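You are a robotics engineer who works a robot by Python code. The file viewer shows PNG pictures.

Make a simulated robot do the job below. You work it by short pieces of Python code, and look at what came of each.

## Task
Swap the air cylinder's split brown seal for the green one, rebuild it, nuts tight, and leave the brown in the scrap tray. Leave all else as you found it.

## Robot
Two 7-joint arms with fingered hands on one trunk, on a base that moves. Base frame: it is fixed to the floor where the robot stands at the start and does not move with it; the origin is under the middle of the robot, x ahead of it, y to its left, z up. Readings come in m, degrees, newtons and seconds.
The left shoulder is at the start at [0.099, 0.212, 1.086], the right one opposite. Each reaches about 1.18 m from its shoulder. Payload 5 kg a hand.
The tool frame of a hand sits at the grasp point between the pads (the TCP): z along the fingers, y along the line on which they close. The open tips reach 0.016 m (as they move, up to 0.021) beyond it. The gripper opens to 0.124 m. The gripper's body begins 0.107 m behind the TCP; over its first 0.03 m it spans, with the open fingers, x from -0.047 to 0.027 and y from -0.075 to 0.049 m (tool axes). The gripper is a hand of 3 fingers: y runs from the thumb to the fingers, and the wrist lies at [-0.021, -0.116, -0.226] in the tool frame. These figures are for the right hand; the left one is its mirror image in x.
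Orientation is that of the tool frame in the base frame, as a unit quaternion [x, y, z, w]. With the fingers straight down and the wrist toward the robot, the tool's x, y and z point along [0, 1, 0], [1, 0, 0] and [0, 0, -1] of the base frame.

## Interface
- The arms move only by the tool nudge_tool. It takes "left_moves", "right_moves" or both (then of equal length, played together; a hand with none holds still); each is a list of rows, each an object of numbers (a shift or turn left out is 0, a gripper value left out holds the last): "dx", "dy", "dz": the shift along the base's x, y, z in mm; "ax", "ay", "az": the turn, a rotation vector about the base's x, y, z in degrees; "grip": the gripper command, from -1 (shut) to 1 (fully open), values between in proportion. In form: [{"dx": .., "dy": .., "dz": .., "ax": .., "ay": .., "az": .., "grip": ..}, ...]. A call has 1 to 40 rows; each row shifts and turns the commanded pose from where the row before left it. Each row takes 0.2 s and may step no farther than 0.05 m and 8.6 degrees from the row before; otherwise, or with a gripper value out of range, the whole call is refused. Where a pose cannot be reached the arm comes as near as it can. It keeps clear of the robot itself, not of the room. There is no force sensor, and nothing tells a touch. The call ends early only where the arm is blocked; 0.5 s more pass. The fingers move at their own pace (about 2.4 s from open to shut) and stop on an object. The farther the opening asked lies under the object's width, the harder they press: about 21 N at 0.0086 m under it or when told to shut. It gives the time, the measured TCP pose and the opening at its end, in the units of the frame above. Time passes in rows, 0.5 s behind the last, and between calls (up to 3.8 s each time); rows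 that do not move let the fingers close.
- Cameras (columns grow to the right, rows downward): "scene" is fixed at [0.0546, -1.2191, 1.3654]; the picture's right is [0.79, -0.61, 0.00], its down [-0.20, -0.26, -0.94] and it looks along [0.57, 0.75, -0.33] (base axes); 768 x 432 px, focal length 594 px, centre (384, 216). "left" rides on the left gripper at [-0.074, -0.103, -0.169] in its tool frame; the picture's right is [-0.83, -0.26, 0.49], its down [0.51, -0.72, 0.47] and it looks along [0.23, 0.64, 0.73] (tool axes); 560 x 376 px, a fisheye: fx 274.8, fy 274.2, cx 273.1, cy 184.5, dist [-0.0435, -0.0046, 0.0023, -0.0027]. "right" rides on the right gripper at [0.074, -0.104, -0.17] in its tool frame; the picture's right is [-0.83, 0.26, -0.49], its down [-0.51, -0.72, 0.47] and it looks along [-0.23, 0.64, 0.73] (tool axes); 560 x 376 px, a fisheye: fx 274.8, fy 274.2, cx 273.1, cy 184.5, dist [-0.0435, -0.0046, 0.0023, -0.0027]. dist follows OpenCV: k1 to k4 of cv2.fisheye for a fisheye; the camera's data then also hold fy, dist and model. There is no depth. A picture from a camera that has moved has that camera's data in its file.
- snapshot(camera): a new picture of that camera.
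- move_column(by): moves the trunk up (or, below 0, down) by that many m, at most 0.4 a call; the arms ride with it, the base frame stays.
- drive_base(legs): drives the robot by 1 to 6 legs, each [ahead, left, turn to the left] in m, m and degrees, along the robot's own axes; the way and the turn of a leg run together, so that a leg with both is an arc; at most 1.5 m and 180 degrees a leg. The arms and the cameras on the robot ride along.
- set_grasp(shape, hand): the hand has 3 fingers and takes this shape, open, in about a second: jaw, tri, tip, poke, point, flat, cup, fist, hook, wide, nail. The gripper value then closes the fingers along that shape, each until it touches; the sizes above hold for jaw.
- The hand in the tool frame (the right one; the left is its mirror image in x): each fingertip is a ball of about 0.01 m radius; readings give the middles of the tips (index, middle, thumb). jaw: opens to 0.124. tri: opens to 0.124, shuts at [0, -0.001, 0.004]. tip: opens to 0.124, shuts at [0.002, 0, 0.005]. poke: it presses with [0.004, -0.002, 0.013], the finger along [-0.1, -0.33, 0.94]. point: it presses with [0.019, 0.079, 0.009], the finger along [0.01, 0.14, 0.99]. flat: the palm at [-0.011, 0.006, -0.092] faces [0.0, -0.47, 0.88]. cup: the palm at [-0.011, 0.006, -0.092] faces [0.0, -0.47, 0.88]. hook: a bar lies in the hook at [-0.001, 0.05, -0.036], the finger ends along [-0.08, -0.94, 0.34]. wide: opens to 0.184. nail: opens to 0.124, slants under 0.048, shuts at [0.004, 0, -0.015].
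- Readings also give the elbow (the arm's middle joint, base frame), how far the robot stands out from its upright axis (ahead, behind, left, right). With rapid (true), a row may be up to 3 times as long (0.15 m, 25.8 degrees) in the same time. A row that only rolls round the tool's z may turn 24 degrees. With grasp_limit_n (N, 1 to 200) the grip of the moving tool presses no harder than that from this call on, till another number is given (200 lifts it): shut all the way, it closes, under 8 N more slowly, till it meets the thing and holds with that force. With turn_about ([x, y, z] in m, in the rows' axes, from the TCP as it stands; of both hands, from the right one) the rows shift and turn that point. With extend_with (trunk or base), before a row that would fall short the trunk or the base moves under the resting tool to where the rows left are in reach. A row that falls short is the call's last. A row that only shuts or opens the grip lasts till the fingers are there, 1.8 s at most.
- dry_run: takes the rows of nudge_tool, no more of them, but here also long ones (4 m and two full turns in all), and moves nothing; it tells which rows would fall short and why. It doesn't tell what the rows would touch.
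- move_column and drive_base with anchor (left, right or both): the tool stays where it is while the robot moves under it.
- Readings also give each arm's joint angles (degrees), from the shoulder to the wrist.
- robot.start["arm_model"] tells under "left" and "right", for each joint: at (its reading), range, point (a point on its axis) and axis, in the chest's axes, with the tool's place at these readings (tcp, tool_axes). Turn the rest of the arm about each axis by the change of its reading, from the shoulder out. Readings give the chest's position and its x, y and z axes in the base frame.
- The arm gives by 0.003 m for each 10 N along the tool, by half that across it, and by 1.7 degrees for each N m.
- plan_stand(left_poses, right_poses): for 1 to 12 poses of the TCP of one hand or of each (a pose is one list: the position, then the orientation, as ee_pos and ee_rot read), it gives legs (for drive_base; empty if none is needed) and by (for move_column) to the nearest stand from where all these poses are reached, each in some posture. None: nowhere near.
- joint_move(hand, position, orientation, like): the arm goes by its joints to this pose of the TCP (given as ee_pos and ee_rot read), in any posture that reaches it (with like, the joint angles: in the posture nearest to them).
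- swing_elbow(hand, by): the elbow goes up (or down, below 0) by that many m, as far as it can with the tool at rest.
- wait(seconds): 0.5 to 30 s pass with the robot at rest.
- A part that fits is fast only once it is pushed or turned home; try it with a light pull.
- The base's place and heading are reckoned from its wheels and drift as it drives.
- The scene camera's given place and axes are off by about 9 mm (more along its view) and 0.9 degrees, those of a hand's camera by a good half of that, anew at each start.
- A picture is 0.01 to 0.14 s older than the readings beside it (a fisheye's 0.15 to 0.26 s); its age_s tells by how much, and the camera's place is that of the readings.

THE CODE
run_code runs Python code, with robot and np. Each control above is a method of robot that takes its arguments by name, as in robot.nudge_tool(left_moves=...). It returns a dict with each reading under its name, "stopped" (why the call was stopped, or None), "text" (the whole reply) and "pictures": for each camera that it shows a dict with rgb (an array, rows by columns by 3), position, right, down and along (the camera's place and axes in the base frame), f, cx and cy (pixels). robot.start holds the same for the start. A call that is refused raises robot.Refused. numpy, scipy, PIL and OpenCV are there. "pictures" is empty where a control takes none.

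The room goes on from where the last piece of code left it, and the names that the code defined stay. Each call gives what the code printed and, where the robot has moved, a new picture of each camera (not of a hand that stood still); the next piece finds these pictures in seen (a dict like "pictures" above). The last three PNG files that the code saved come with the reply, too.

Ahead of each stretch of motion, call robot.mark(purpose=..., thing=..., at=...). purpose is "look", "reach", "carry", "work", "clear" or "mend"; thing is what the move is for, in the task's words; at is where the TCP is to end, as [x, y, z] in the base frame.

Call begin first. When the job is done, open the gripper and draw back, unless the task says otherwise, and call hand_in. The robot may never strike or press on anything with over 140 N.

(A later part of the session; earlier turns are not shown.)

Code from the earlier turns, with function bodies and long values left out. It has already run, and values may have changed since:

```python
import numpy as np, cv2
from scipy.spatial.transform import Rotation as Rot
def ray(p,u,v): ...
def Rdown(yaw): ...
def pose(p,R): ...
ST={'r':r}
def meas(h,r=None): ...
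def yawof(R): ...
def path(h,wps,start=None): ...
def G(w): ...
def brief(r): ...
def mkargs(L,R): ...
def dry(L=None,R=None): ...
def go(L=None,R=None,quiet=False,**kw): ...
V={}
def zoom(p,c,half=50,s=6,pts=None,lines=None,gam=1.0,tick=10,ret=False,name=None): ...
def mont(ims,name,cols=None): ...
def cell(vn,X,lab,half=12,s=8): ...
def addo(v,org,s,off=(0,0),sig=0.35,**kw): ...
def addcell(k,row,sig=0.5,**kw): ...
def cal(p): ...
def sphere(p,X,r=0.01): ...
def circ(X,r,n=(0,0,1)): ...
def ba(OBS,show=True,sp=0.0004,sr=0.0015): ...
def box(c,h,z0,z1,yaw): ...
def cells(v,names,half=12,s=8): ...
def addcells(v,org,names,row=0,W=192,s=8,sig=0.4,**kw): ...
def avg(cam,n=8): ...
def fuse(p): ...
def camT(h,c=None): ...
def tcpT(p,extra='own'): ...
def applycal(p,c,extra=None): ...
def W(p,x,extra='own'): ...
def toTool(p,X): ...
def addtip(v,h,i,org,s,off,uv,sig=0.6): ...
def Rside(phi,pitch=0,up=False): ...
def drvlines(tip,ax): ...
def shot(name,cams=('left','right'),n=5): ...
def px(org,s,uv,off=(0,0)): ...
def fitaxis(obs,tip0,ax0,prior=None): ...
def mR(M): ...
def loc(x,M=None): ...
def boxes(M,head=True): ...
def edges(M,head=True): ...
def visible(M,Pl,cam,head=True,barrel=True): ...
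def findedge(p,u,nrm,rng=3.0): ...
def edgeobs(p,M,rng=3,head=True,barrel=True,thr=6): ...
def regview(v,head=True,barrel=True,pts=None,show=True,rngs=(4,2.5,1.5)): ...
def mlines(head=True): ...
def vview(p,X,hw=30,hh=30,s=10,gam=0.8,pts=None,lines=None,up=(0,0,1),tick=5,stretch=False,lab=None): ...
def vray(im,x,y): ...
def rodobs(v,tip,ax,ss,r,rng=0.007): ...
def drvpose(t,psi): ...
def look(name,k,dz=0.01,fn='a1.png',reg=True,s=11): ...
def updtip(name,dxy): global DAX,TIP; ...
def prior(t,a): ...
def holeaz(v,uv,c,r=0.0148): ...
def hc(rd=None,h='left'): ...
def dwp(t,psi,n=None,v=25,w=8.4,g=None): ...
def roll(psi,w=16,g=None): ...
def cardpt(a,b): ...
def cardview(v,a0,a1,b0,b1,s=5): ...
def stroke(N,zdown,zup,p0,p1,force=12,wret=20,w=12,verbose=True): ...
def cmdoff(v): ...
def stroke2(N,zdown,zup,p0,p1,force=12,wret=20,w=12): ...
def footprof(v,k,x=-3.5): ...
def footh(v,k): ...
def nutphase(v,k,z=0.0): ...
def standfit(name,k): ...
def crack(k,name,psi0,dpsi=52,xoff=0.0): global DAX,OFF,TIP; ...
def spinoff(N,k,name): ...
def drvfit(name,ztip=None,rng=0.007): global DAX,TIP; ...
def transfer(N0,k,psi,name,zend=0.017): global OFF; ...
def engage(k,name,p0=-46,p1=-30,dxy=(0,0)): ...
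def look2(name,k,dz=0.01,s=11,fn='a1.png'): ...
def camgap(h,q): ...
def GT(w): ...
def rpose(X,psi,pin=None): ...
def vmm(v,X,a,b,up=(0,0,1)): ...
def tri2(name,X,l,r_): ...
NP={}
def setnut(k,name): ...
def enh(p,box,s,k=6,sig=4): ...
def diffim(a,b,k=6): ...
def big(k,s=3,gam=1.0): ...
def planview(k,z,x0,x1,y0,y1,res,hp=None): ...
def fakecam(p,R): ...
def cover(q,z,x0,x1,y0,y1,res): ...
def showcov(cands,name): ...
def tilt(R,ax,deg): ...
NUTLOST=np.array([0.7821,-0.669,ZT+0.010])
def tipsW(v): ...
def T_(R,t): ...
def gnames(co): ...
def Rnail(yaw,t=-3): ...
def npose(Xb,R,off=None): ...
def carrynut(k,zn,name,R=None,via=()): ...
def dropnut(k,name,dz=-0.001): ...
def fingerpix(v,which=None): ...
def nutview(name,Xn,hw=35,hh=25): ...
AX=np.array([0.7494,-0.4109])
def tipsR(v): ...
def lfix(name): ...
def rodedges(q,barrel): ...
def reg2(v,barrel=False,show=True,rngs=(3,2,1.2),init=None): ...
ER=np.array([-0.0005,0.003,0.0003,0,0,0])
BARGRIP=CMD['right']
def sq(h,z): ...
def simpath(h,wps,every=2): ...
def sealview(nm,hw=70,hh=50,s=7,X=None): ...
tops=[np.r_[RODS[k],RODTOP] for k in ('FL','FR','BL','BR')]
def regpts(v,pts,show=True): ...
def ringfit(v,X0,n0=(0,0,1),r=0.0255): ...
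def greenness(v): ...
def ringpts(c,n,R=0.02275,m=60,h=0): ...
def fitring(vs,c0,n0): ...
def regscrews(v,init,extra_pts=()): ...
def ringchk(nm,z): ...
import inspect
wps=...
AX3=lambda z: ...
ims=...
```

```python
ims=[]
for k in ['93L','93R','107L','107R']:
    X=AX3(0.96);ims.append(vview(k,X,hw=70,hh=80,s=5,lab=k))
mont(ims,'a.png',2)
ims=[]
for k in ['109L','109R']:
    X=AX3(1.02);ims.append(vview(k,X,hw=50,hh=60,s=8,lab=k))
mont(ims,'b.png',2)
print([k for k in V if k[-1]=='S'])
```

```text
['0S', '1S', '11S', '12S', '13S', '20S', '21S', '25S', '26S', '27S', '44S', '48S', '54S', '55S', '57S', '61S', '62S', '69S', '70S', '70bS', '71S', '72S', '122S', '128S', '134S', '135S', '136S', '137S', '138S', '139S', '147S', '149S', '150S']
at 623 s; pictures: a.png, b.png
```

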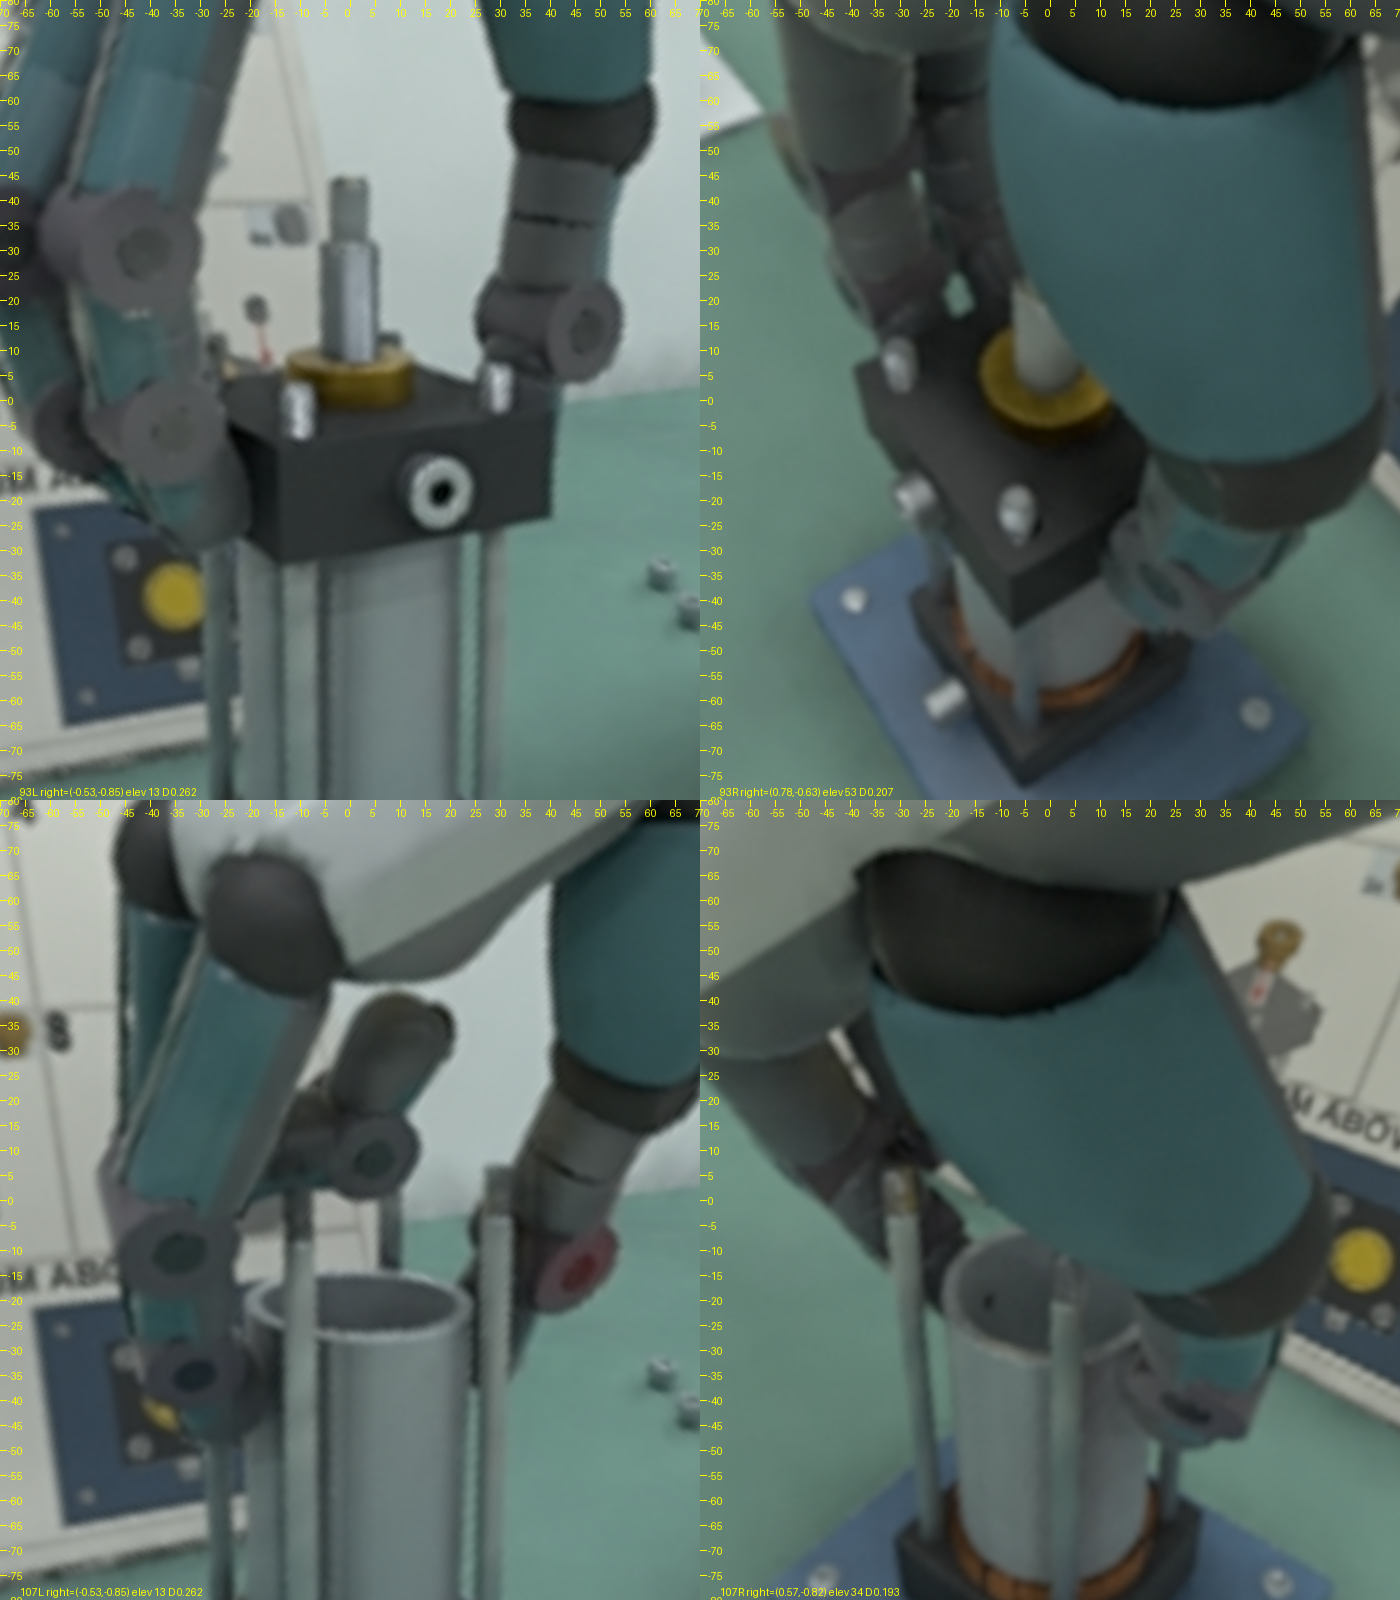

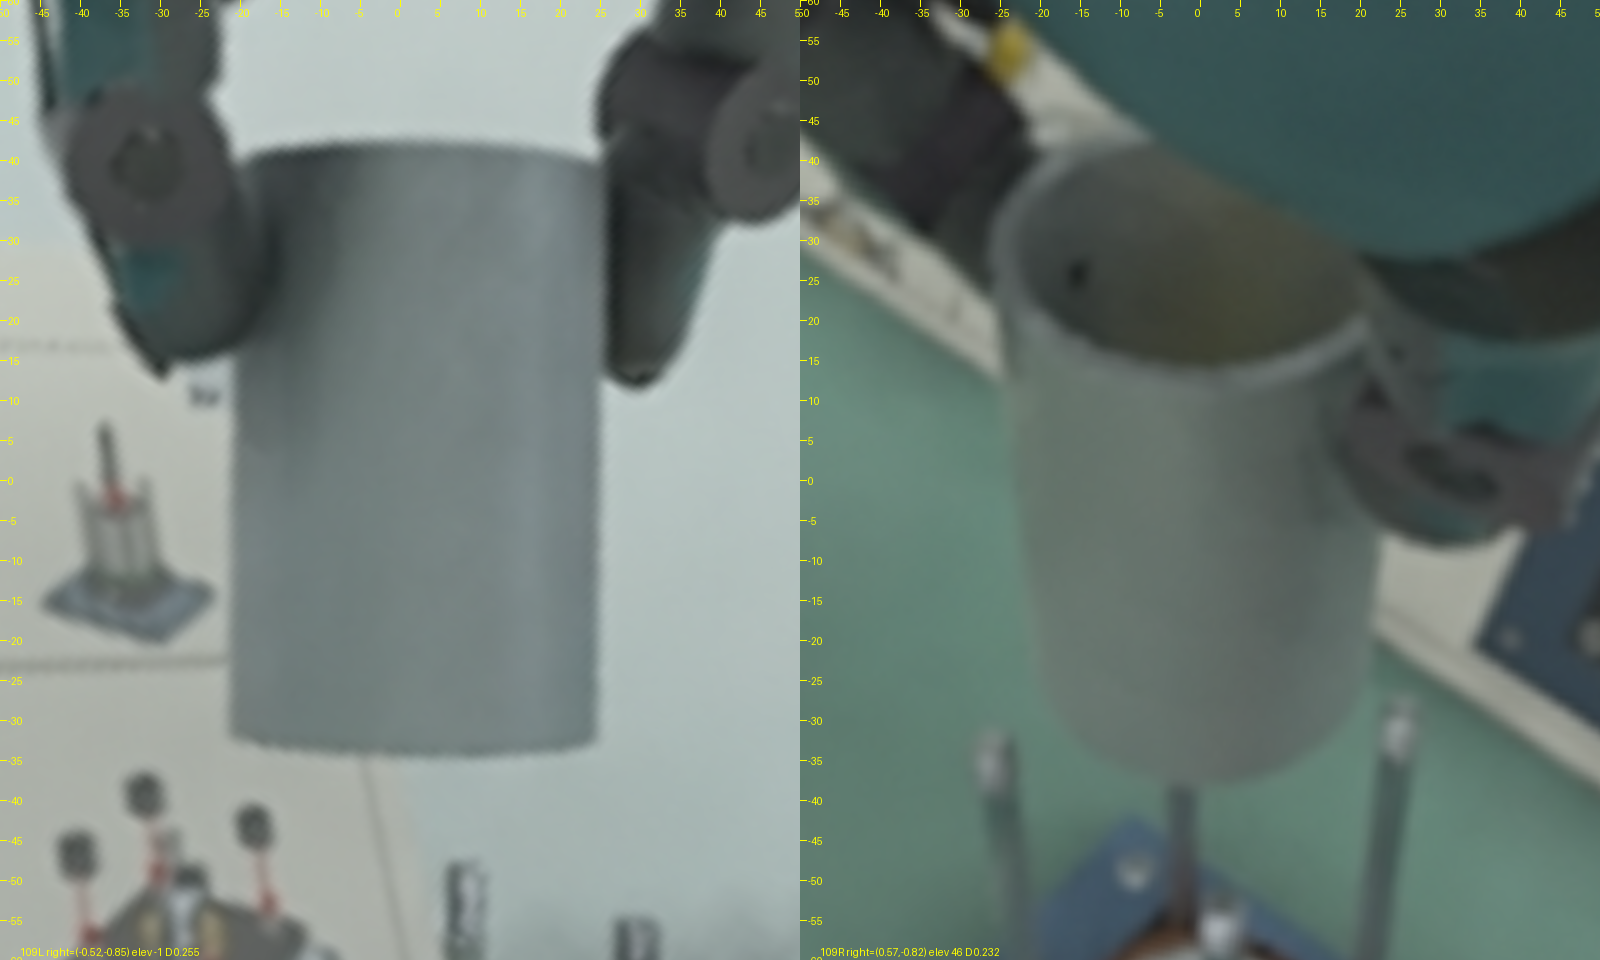

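```python
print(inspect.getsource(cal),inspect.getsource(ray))
def onz(v,uv,z):
    q=cal(V[v]);o,d=ray(q,*uv);return o+d*(z-o[2])/d[2]
for nm,uv,z in [('near end',(525,325.5),0.8437),('far end',(554.5,316),0.8437),('BL top',(574,319.5),0.832),('lost top',(532.7,342),0.832),('piston top',(609,313.2),0.9515),('gland',(549.3,391.5),0.8575)]:
    print(nm,np.round(onz('150S',uv,z),4))
for nm,uv,z in [('BR top',(552.5,321),0.832),('lying',(524,326.5),0.8265)]:
    print(nm,np.round(onz('147S',uv,z),4))
print(NP,NUTLOST)
planview('147R',0.83,0.62,1.0,-0.86,-0.48,0.0004).save('a.png')
```

```text
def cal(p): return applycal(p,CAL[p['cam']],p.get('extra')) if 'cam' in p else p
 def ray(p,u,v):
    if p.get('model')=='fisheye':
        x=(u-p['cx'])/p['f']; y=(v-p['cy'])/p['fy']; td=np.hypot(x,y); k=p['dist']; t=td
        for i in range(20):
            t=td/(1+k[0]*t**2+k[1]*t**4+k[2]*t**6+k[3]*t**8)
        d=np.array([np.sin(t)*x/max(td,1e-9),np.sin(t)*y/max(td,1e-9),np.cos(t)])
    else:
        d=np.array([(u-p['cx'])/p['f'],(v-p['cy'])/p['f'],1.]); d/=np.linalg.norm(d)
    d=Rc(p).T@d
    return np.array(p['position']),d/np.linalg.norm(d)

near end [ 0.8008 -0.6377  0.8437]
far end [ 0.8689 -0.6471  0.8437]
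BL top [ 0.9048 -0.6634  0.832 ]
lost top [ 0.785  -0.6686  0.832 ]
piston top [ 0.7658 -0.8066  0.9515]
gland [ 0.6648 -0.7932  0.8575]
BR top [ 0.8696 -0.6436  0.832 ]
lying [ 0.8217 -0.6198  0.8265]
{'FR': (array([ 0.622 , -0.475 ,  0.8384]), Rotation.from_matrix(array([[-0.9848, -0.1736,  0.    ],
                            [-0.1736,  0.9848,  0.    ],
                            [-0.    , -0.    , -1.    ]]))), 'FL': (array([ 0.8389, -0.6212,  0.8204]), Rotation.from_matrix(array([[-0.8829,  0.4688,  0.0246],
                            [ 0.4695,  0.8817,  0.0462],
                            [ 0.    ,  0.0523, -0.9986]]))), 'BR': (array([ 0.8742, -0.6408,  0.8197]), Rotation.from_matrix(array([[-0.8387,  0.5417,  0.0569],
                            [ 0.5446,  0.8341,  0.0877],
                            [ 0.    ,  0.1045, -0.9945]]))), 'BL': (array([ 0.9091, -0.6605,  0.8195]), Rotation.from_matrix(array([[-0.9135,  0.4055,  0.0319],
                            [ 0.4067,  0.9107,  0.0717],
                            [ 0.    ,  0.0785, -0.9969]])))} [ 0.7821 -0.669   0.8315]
at 623 s; pictures: a.png
```

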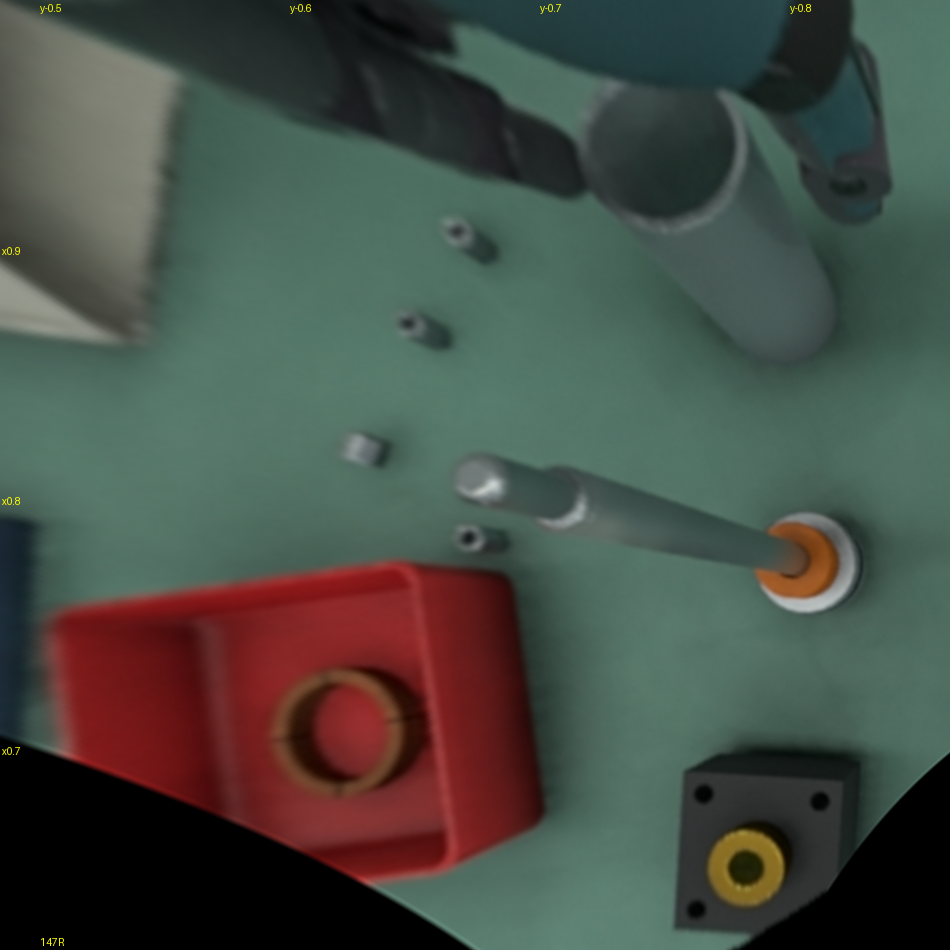

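```python
reg2('150L',False)
reg2('147L',False)
for nm,uv in [('a',(534.3,210)),('b',(551,209.7))]: print(nm,np.round(onz('150L',uv,0.8265),4))
X=np.array([0.845,-0.63,0.835])
mont([vview(k,X,hw=50,hh=35,s=9,lab=k,stretch=True) for k in ['147L','150L']],'a.png')
```

```text
150L n 116 rods 67 med 0.15 E [ 0.5  0.8 -0.7] [ 0.03 -0.05  0.02]
147L n 114 rods 65 med 0.15 E [ 1.1  0.8 -1. ] [ 0.03 -0.06  0.03]
a [ 0.8693 -0.6115  0.8265]
b [ 0.8179 -0.6054  0.8265]
at 623 s; pictures: a.png
```

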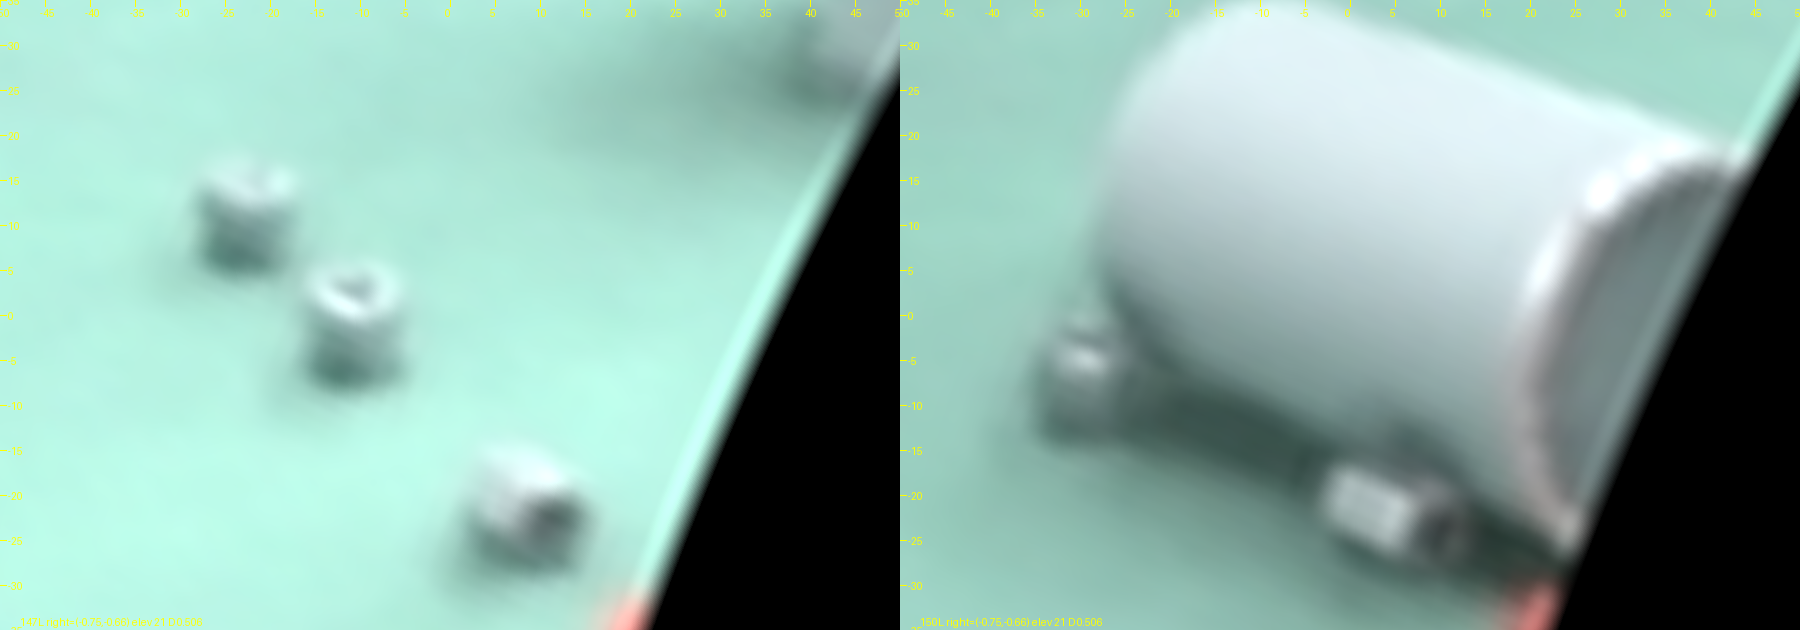

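```python
def Rlean(yaw,th): return Rdown(yaw)*Rot.from_euler('y',-th,degrees=True)
print(np.round(Rlean(85.9,20).as_matrix(),3))
Rp=Rlean(82,35);pp=np.array([0.843,-0.6435,0.8445])
zp=Rp.as_matrix()[:,2]
Rs=Rside(82,35,up=True);print(np.round(Rs.as_matrix(),3), np.round((Rs*Rp.inv()).apply([-np.cos(np.radians(-8)),-np.sin(np.radians(-8)),0]),3))
ps=np.array([0.778,-0.512,0.853])
wps=[dict(p=[0.785,-0.55,1.02],R=Rlean(84,28)),dict(p=pp-zp*0.07,R=Rp),dict(p=pp),dict(d=[0,0,0.06]),dict(p=ps+[0,-0.02,0.05],R=Rs),dict(p=ps)]
simpath('right',wps,3)
dry(R=wps)
```

```text
[[-0.937  0.071  0.341]
 [ 0.067  0.997 -0.024]
 [-0.342  0.    -0.94 ]]
[[ 0.08   0.99   0.114]
 [ 0.568 -0.139  0.811]
 [ 0.819 -0.    -0.574]] [ 0. -0.  1.]
0 [ 0.756 -0.439  1.041] q [ 92.  54. -81. 124.  72. -51. -21.] elbow [ 0.49 -0.95  1.25] wrist [ 0.68 -0.55  1.26] e 0.0 (np.float64(0.11), np.float64(-0.015))
3 [ 0.778 -0.522  1.025] q [ 89.  62. -82. 123.  73. -44. -31.] elbow [ 0.43 -0.99  1.26] wrist [ 0.69 -0.63  1.24] e 0.0 (np.float64(0.11), np.float64(-0.015))
6 [ 0.792 -0.585  0.973] q [ 84.  68. -84. 120.  71. -35. -38.] elbow [ 0.39 -1.01  1.25] wrist [ 0.68 -0.69  1.18] e 0.0 (np.float64(0.111), np.float64(-0.005))
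9 [ 0.803 -0.638  0.902] q [ 79.  70. -86. 115.  66. -24. -44.] elbow [ 0.37 -1.02  1.24] wrist [ 0.68 -0.74  1.1 ] e 0.0 (np.float64(0.11), np.float64(0.012))
12 [ 0.843 -0.643  0.874] q [ 79.  66. -88. 107.  73. -22. -51.] elbow [ 0.39 -1.01  1.22] wrist [ 0.72 -0.74  1.07] e 0.0 (np.float64(0.11), np.float64(0.013))
15 [ 0.834 -0.629  0.904] q [ 80.  67. -85. 109.  78. -23. -39.] elbow [ 0.39 -1.01  1.23] wrist [ 0.72 -0.74  1.1 ] e 0.0 (np.float64(0.11), np.float64(0.013))
18 [ 0.821 -0.606  0.904] q [ 77.  67. -83. 109.  80. -20. -19.] elbow [ 0.38 -1.01  1.22] wrist [ 0.71 -0.75  1.09] e 0.0 (np.float64(0.108), np.float64(0.025))
21 [ 0.808 -0.584  0.904] q [ 72.  67. -80. 109.  76. -15.   7.] elbow [ 0.37 -1.01  1.21] wrist [ 0.7  -0.74  1.07] e 0.0001 (np.float64(0.104), np.float64(0.039))
24 [ 0.795 -0.562  0.903] q [ 61.  66. -71. 111.  62. -14.  40.] elbow [ 0.35 -1.01  1.18] wrist [ 0.68 -0.74  1.04] e 0.0001 (np.float64(0.098), np.float64(0.053))
27 [ 0.782 -0.539  0.903] q [ 43.  63. -53. 114.  47. -18.  71.] elbow [ 0.32 -1.    1.12] wrist [ 0.65 -0.72  1.02] e 0.0 (np.float64(0.088), np.float64(0.067))
30 [ 0.778 -0.512  0.853] q [ 35.  56. -47. 111.  39. -18.  79.] elbow [ 0.3  -0.97  1.06] wrist [ 0.64 -0.69  0.96] e 0.0 (np.float64(0.086), np.float64(0.07))
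31 rows: every row is in reach
right fingertips at the last pose, as now bent (base frame): [[0.786, -0.508, 0.854], [0.769, -0.567, 0.875], [0.77, -0.509, 0.85]]
at 625 s; pictures: scene
```

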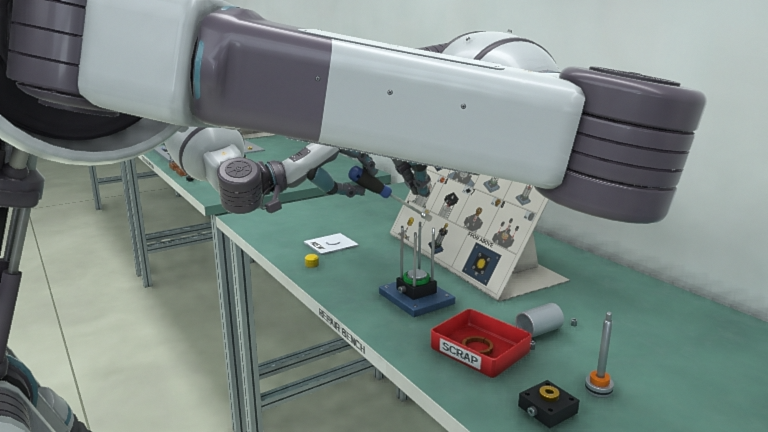

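```python
Rp=Rlean(82,40);zp=Rp.as_matrix()[:,2]
robot.mark(purpose='mend',thing='fallen barrel',at=pp.tolist())
ST['r']=robot.set_grasp(shape='jaw',hand='right')
ph=pp+np.array([-0.025,0,0.065])
go(R=[dict(p=[0.785,-0.55,1.02],R=Rlean(84,30),g=GT(0.072)),dict(p=ph,R=Rp,v=30),dict(n=1)])
shot('151',('right','scene','left'))
big('151R',3).save('a.png')
```

```text
t 629.4 stopped: None chest [0.1738, -0.3727, 1.3371]
left [ 0.752  -0.2394  1.0255] err mm [-0.7 -1.7  0.5] deg [-0.02 -0.01 -0.04] w 0.0229 q [90.1, 57.3, -119.9, 133.6, -51.3, -81.3, 114.6]
right [ 0.8182 -0.6441  0.9093] err mm [ 0.2 -0.6 -0.2] deg [0.07 0.51 0.2 ] w 0.0724 q [77.6, 70.0, -85.7, 114.2, 61.4, -21.5, -42.4]
at 629 s; pictures: scene, right, a.png
```

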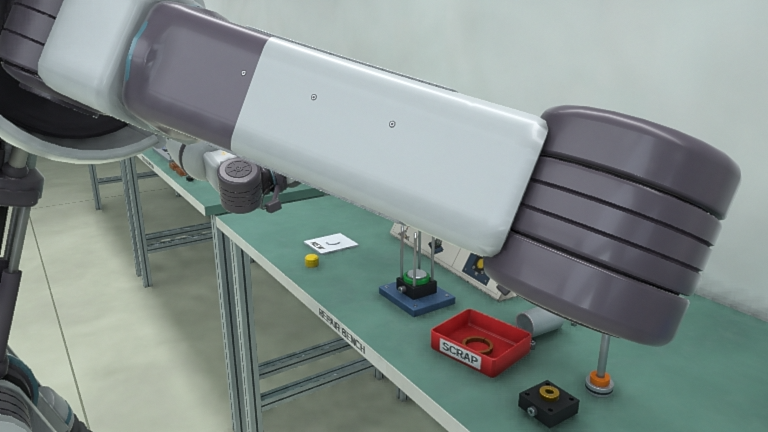

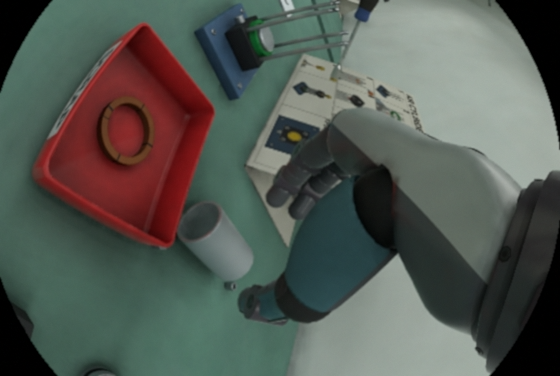

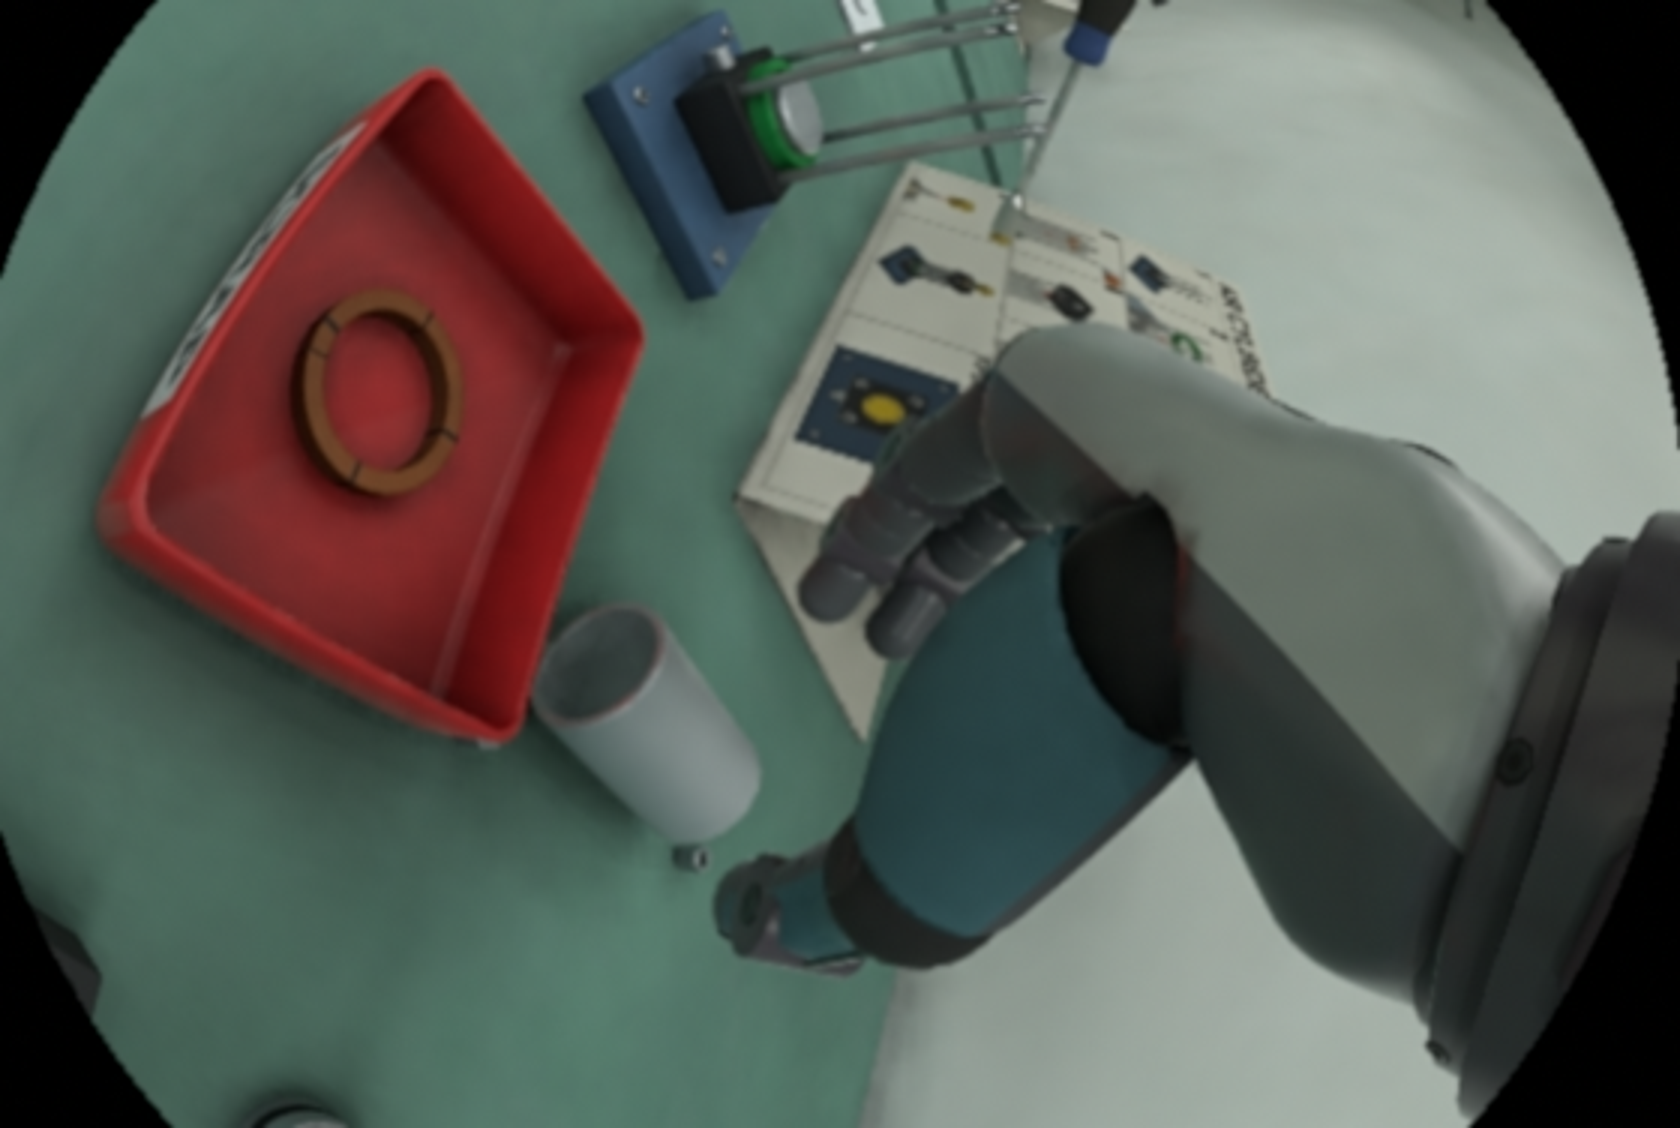

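```python
reg2('151R',False,init=ER,rngs=(4,2.5,1.3))
def cylres(v,pts,C,d,r,L):
    # distance of each ray to silhouette / rim
    q=cal(V[v]);out=[]
    for kind,uv in pts:
        o,w=ray(q,*uv)
        if kind=='s':
            n=np.cross(w,d);n/=np.linalg.norm(n);out.append(abs((C-o)@n)-r)
        else:
            cc=circ(C+d*(L/2 if kind=='+' else -L/2),r,d);t=np.linspace(0,48,600);cc=np.stack([np.interp(t,np.arange(49),cc[:,i]) for i in range(3)],1)
            P=cc-o;out.append(np.linalg.norm(P-np.outer(P@w,w),axis=1).min())
    return np.array(out)*1000
C0=np.array([0.836,-0.6425,0.8437]);d0=np.array([np.cos(np.radians(-8)),np.sin(np.radians(-8)),0])
ln=[circ(C0+d0*s*0.037,0.02225,d0) for s in(-1,1)]
mont([vview(k,C0,hw=55,hh=45,s=8,lab=k,lines=ln) for k in ['151R','150S']],'a.png')
```

```text
151R n 104 rods 58 med 0.18 E [ 0.3  0.9 -0.4] [-0.04 -0.02  0.04]
at 629 s; pictures: a.png
```

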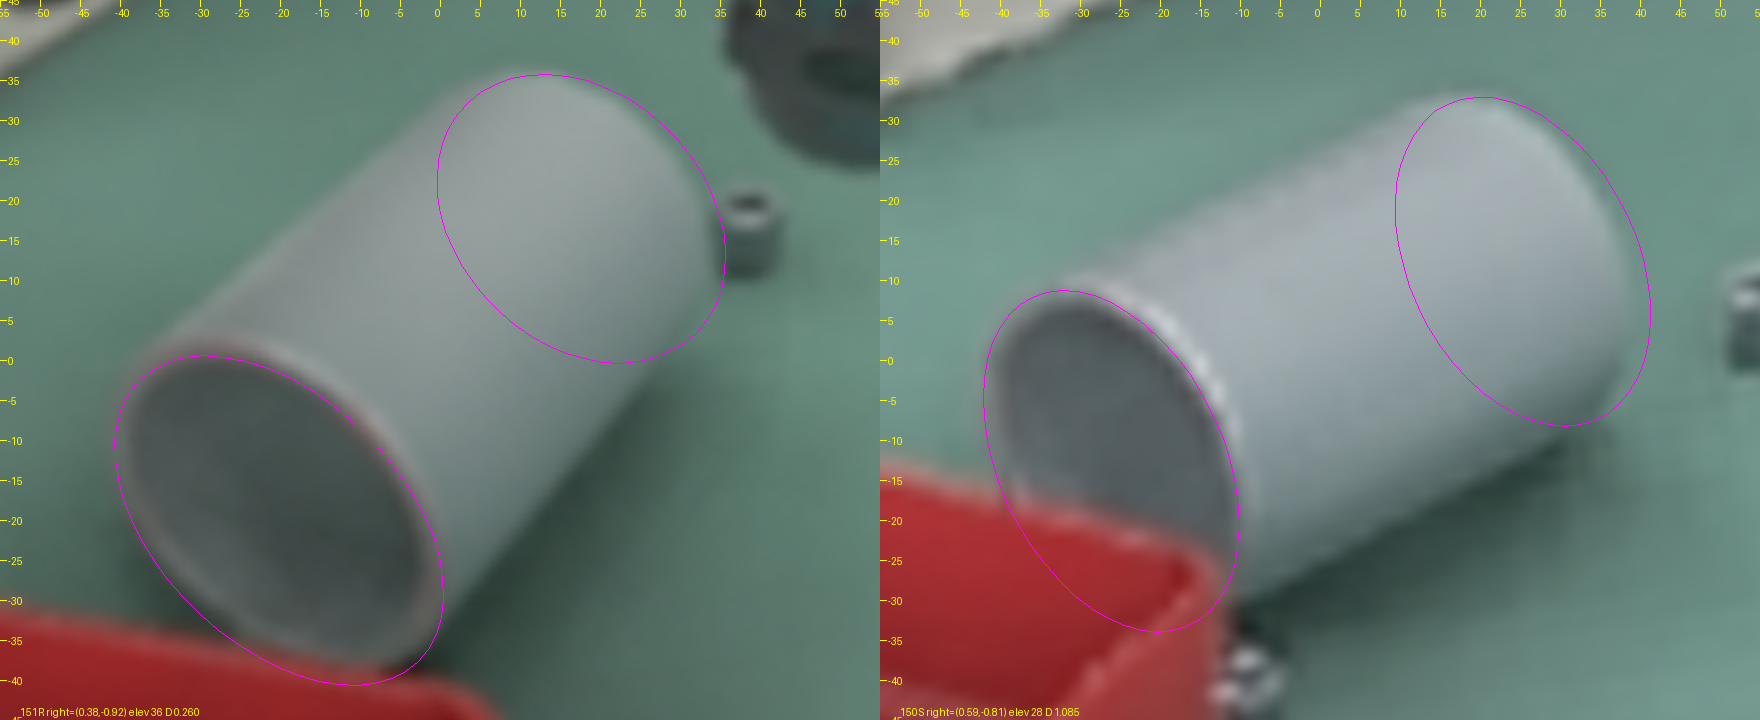

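```python
Rp=Rlean(83,40);pp=np.array([0.8425,-0.6432,0.8445])
go(R=[dict(p=pp+[-0.003,0,0.027],R=Rp,v=25,g=GT(0.064)),dict(p=pp,v=14),dict(n=1)])
shot('152',('right','scene','left'))
reg2('152R',False,init=ER,rngs=(4,2.5,1.3));reg2('152L',False)
print(np.round(tipsR('152'),4))
C0=np.array([0.8365,-0.6412,0.8442]);d0=np.array([np.cos(np.radians(-7)),np.sin(np.radians(-7)),0])
ln=[circ(C0+d0*s*0.0365,0.0225,d0) for s in(-1,1)]
mont([vview(k,C0,hw=60,hh=45,s=8,lab=k,lines=ln,pts=tipsR('152')) for k in ['152R','152L']],'a.png')
```

```text
t 630.8 stopped: None chest [0.1736, -0.3731, 1.3371]
left [ 0.7514 -0.2382  1.0254] err mm [-1.3 -0.5  0.4] deg [ 0.01 -0.05  0.08] w 0.0229 q [90.1, 57.3, -119.9, 133.6, -51.3, -81.3, 114.6]
right [ 0.8449 -0.6445  0.8454] err mm [ 2.4 -1.3  0.9] deg [-0.12  0.31 -0.  ] w 0.0644 q [75.3, 64.9, -88.1, 105.6, 64.1, -16.3, -48.6]
152R n 58 rods 34 med 0.12 E [ 1.2 -1.5 -1.7] [-0.02 -0.04 -0.01]
152L n 112 rods 65 med 0.16 E [ 0.8  0.2 -0.7] [ 0.01 -0.04  0.03]
[[ 0.8477 -0.6046  0.8351]
 [ 0.8655 -0.6064  0.8492]
 [ 0.8427 -0.6892  0.8406]]
at 631 s; pictures: scene, right, a.png
```

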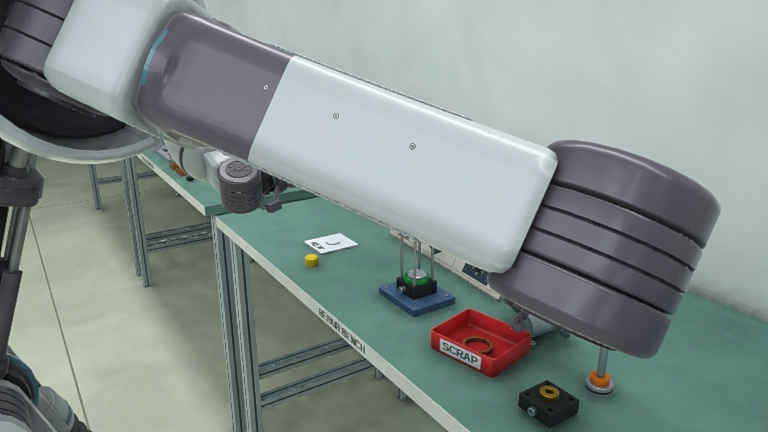

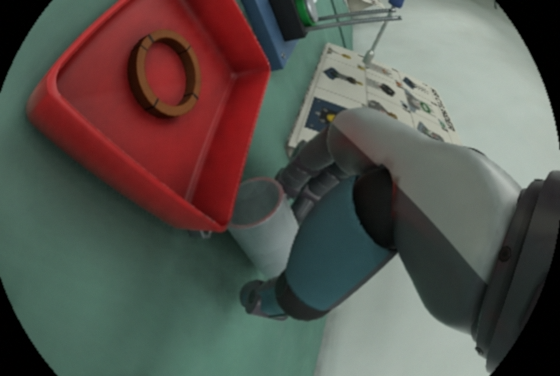

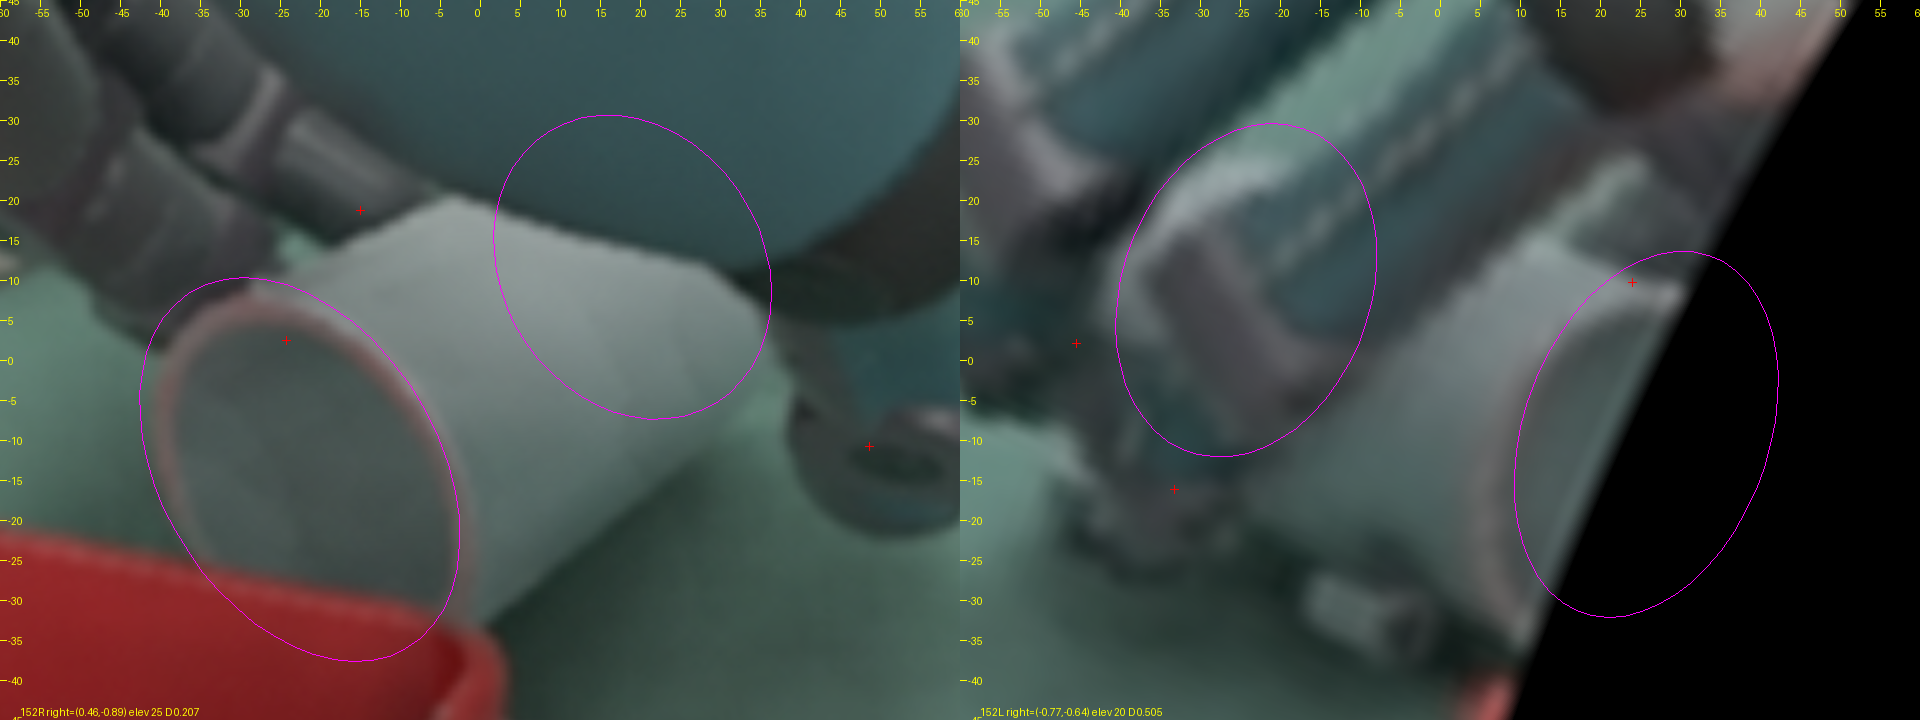

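```python
go(R=[dict(d=[0,0.0015,0],n=1,g=GT(0.054)),dict(n=1,g=-1),dict(n=1)],grasp_limit_n=10)
w_=ST['r']['right_grip_width'];print(w_,ST['r']['right_fingertips'])
Rs=Rside(83,40,up=True);ps=np.array([0.778,-0.512,0.849])
if 0.036<w_<0.048:
    go(R=[dict(d=[0,0,0.012],n=1),dict(d=[-0.003,0.002,0.04],n=2),dict(p=ps+[0,-0.003,0.045],R=Rs),dict(p=ps+[0,0,0.014],n=2),dict(n=1)])
    shot('153',('right','left','scene'),n=3)
    reg2('153R',False,init=ER,rngs=(4,2.5,1.3));reg2('153L',False)
    C1=ps+[0,0.001,0.014-0.0277]
    ln=[circ(C1+[0,0,z],0.0225) for z in(0,0.073)]
    mont([vview(k,C1+[0,0,0.035],hw=40,hh=60,s=7,lab=k,lines=ln) for k in ['153R','153L','153S']],'a.png')
```

```text
t 632.5 stopped: None chest [0.174, -0.3731, 1.3371]
left [ 0.7516 -0.2383  1.0253] err mm [-1.1 -0.6  0.3] deg [-0.02 -0.01 -0.04] w 0.0229 q [90.1, 57.3, -119.9, 133.6, -51.3, -81.3, 114.6]
right [ 0.8455 -0.645   0.8447] err mm [ 3.  -3.3  0.2] deg [-0.12  0.31 -0.  ] w 0.039 q [75.1, 64.8, -87.9, 105.6, 63.5, -16.4, -48.2]
0.039 [[0.0086, 0.0266, 0.0053], [-0.0163, 0.0286, 0.0044], [0.0003, -0.0318, 0.004]]
t 637.0 stopped: None chest [0.174, -0.3731, 1.3367]
left [ 0.7515 -0.2383  1.0256] err mm [-1.2 -0.6  0.6] deg [ 0.01 -0.05  0.08] w 0.0229 q [90.2, 57.3, -119.9, 133.7, -51.2, -81.3, 114.6]
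right [ 0.7778 -0.5132  0.8634] err mm [-0.2 -1.2  0.4] deg [ 0.55 -0.11  0.08] w 0.0389 q [35.2, 55.7, -45.7, 112.3, 40.9, -24.3, 75.1]
153R n 126 rods 64 med 0.25 E [ 2.8  0.4 -0.9] [-0.06 -0.1   0.  ]
153L n 121 rods 67 med 0.16 E [ 0.6  0.3 -1.4] [ 0.02 -0.03  0.01]
at 637 s; pictures: scene, right, a.png
```

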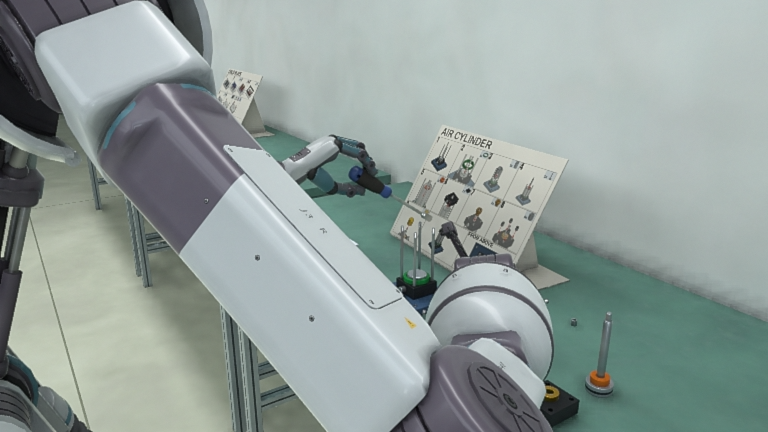

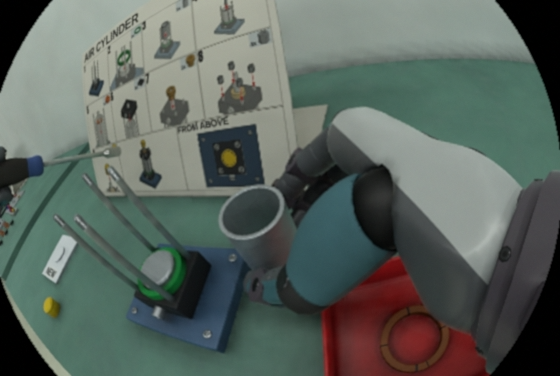

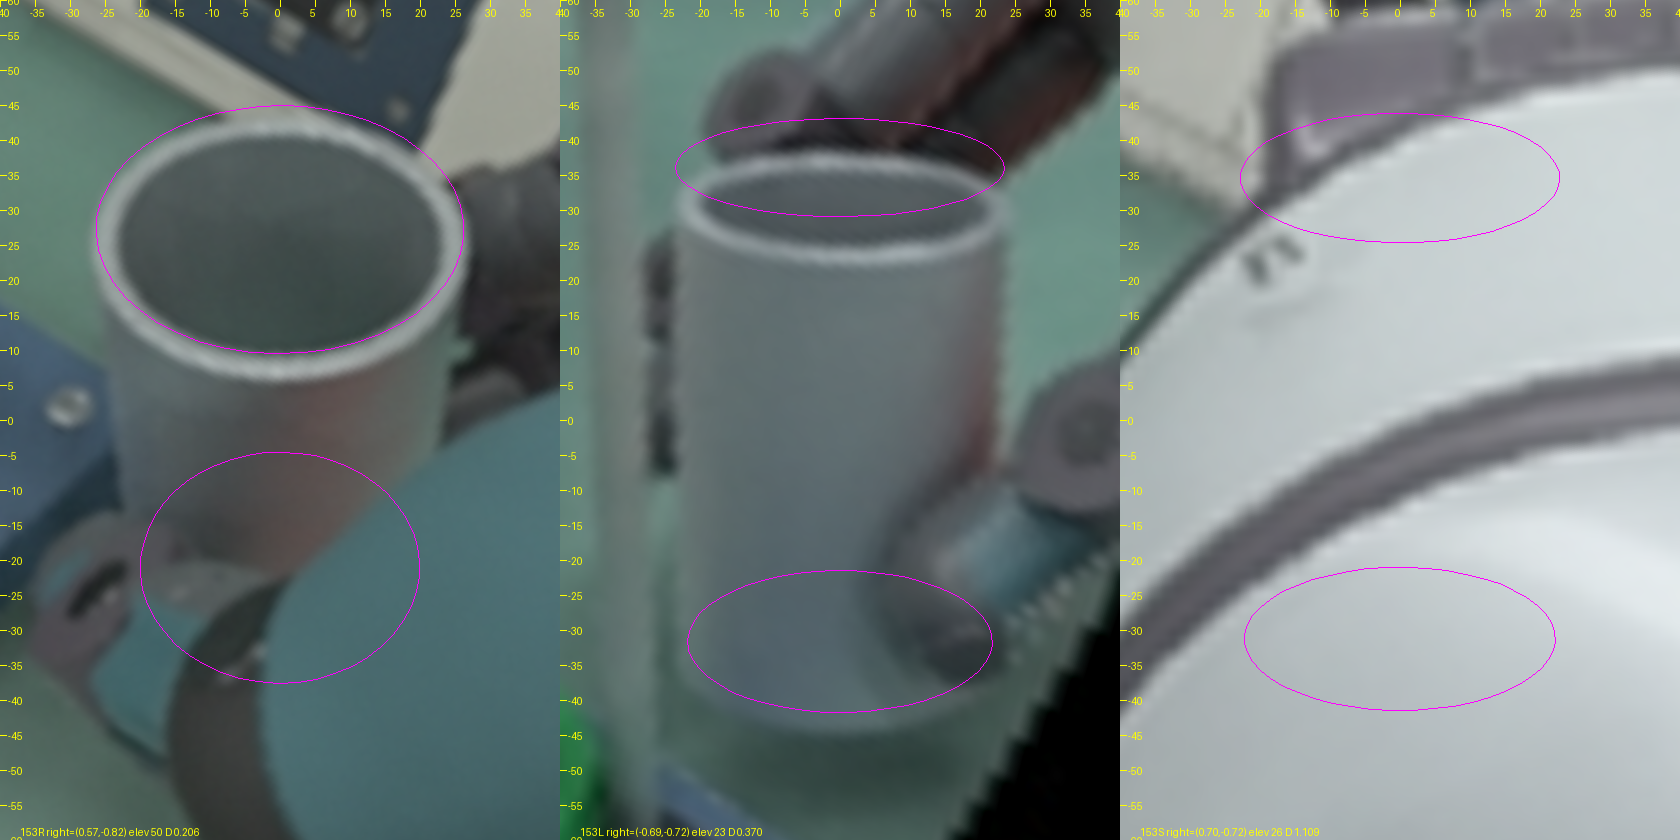

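```python
go(R=[dict(d=[0,0,-0.009],n=1),dict(d=[0,0,-0.0045],n=1),dict(n=2)],quiet=True)
go(R=[dict(n=1,g=GT(0.064))])
shot('154',('right','left'),n=5)
reg2('154R',False,init=[0.0028,0.0004,-0.0009,0,0,0],rngs=(3,2,1.3));reg2('154L',False)
C1=np.array([0.778,-0.511,0.8205])
ln=[circ(C1+[0,0,z],0.0225) for z in(0,0.073)]
mont([vview(k,C1+[0,0,0.035],hw=40,hh=60,s=7,lab=k,lines=ln) for k in ['154R','154L']],'a.png')
```

```text
t 639.5 stopped: None chest [0.1741, -0.3731, 1.3367]
left [ 0.7516 -0.2383  1.0252] err mm [-1.1 -0.6  0.2] deg [ 0.01 -0.05  0.08] w 0.0229 q [90.2, 57.3, -119.9, 133.7, -51.2, -81.3, 114.6]
right [ 0.7796 -0.5124  0.8491] err mm [ 1.6 -0.4 -0.4] deg [ 0.55 -0.11  0.08] w 0.0611 q [34.8, 54.8, -46.1, 110.9, 40.5, -23.4, 74.5]
154R n 117 rods 64 med 0.22 E [ 3.4  0.5 -2.5] [-0.13 -0.21  0.05]
154L n 118 rods 67 med 0.18 E [ 0.2  0.6 -0.6] [-0.02 -0.03  0.  ]
at 640 s; pictures: scene, right, a.png
```

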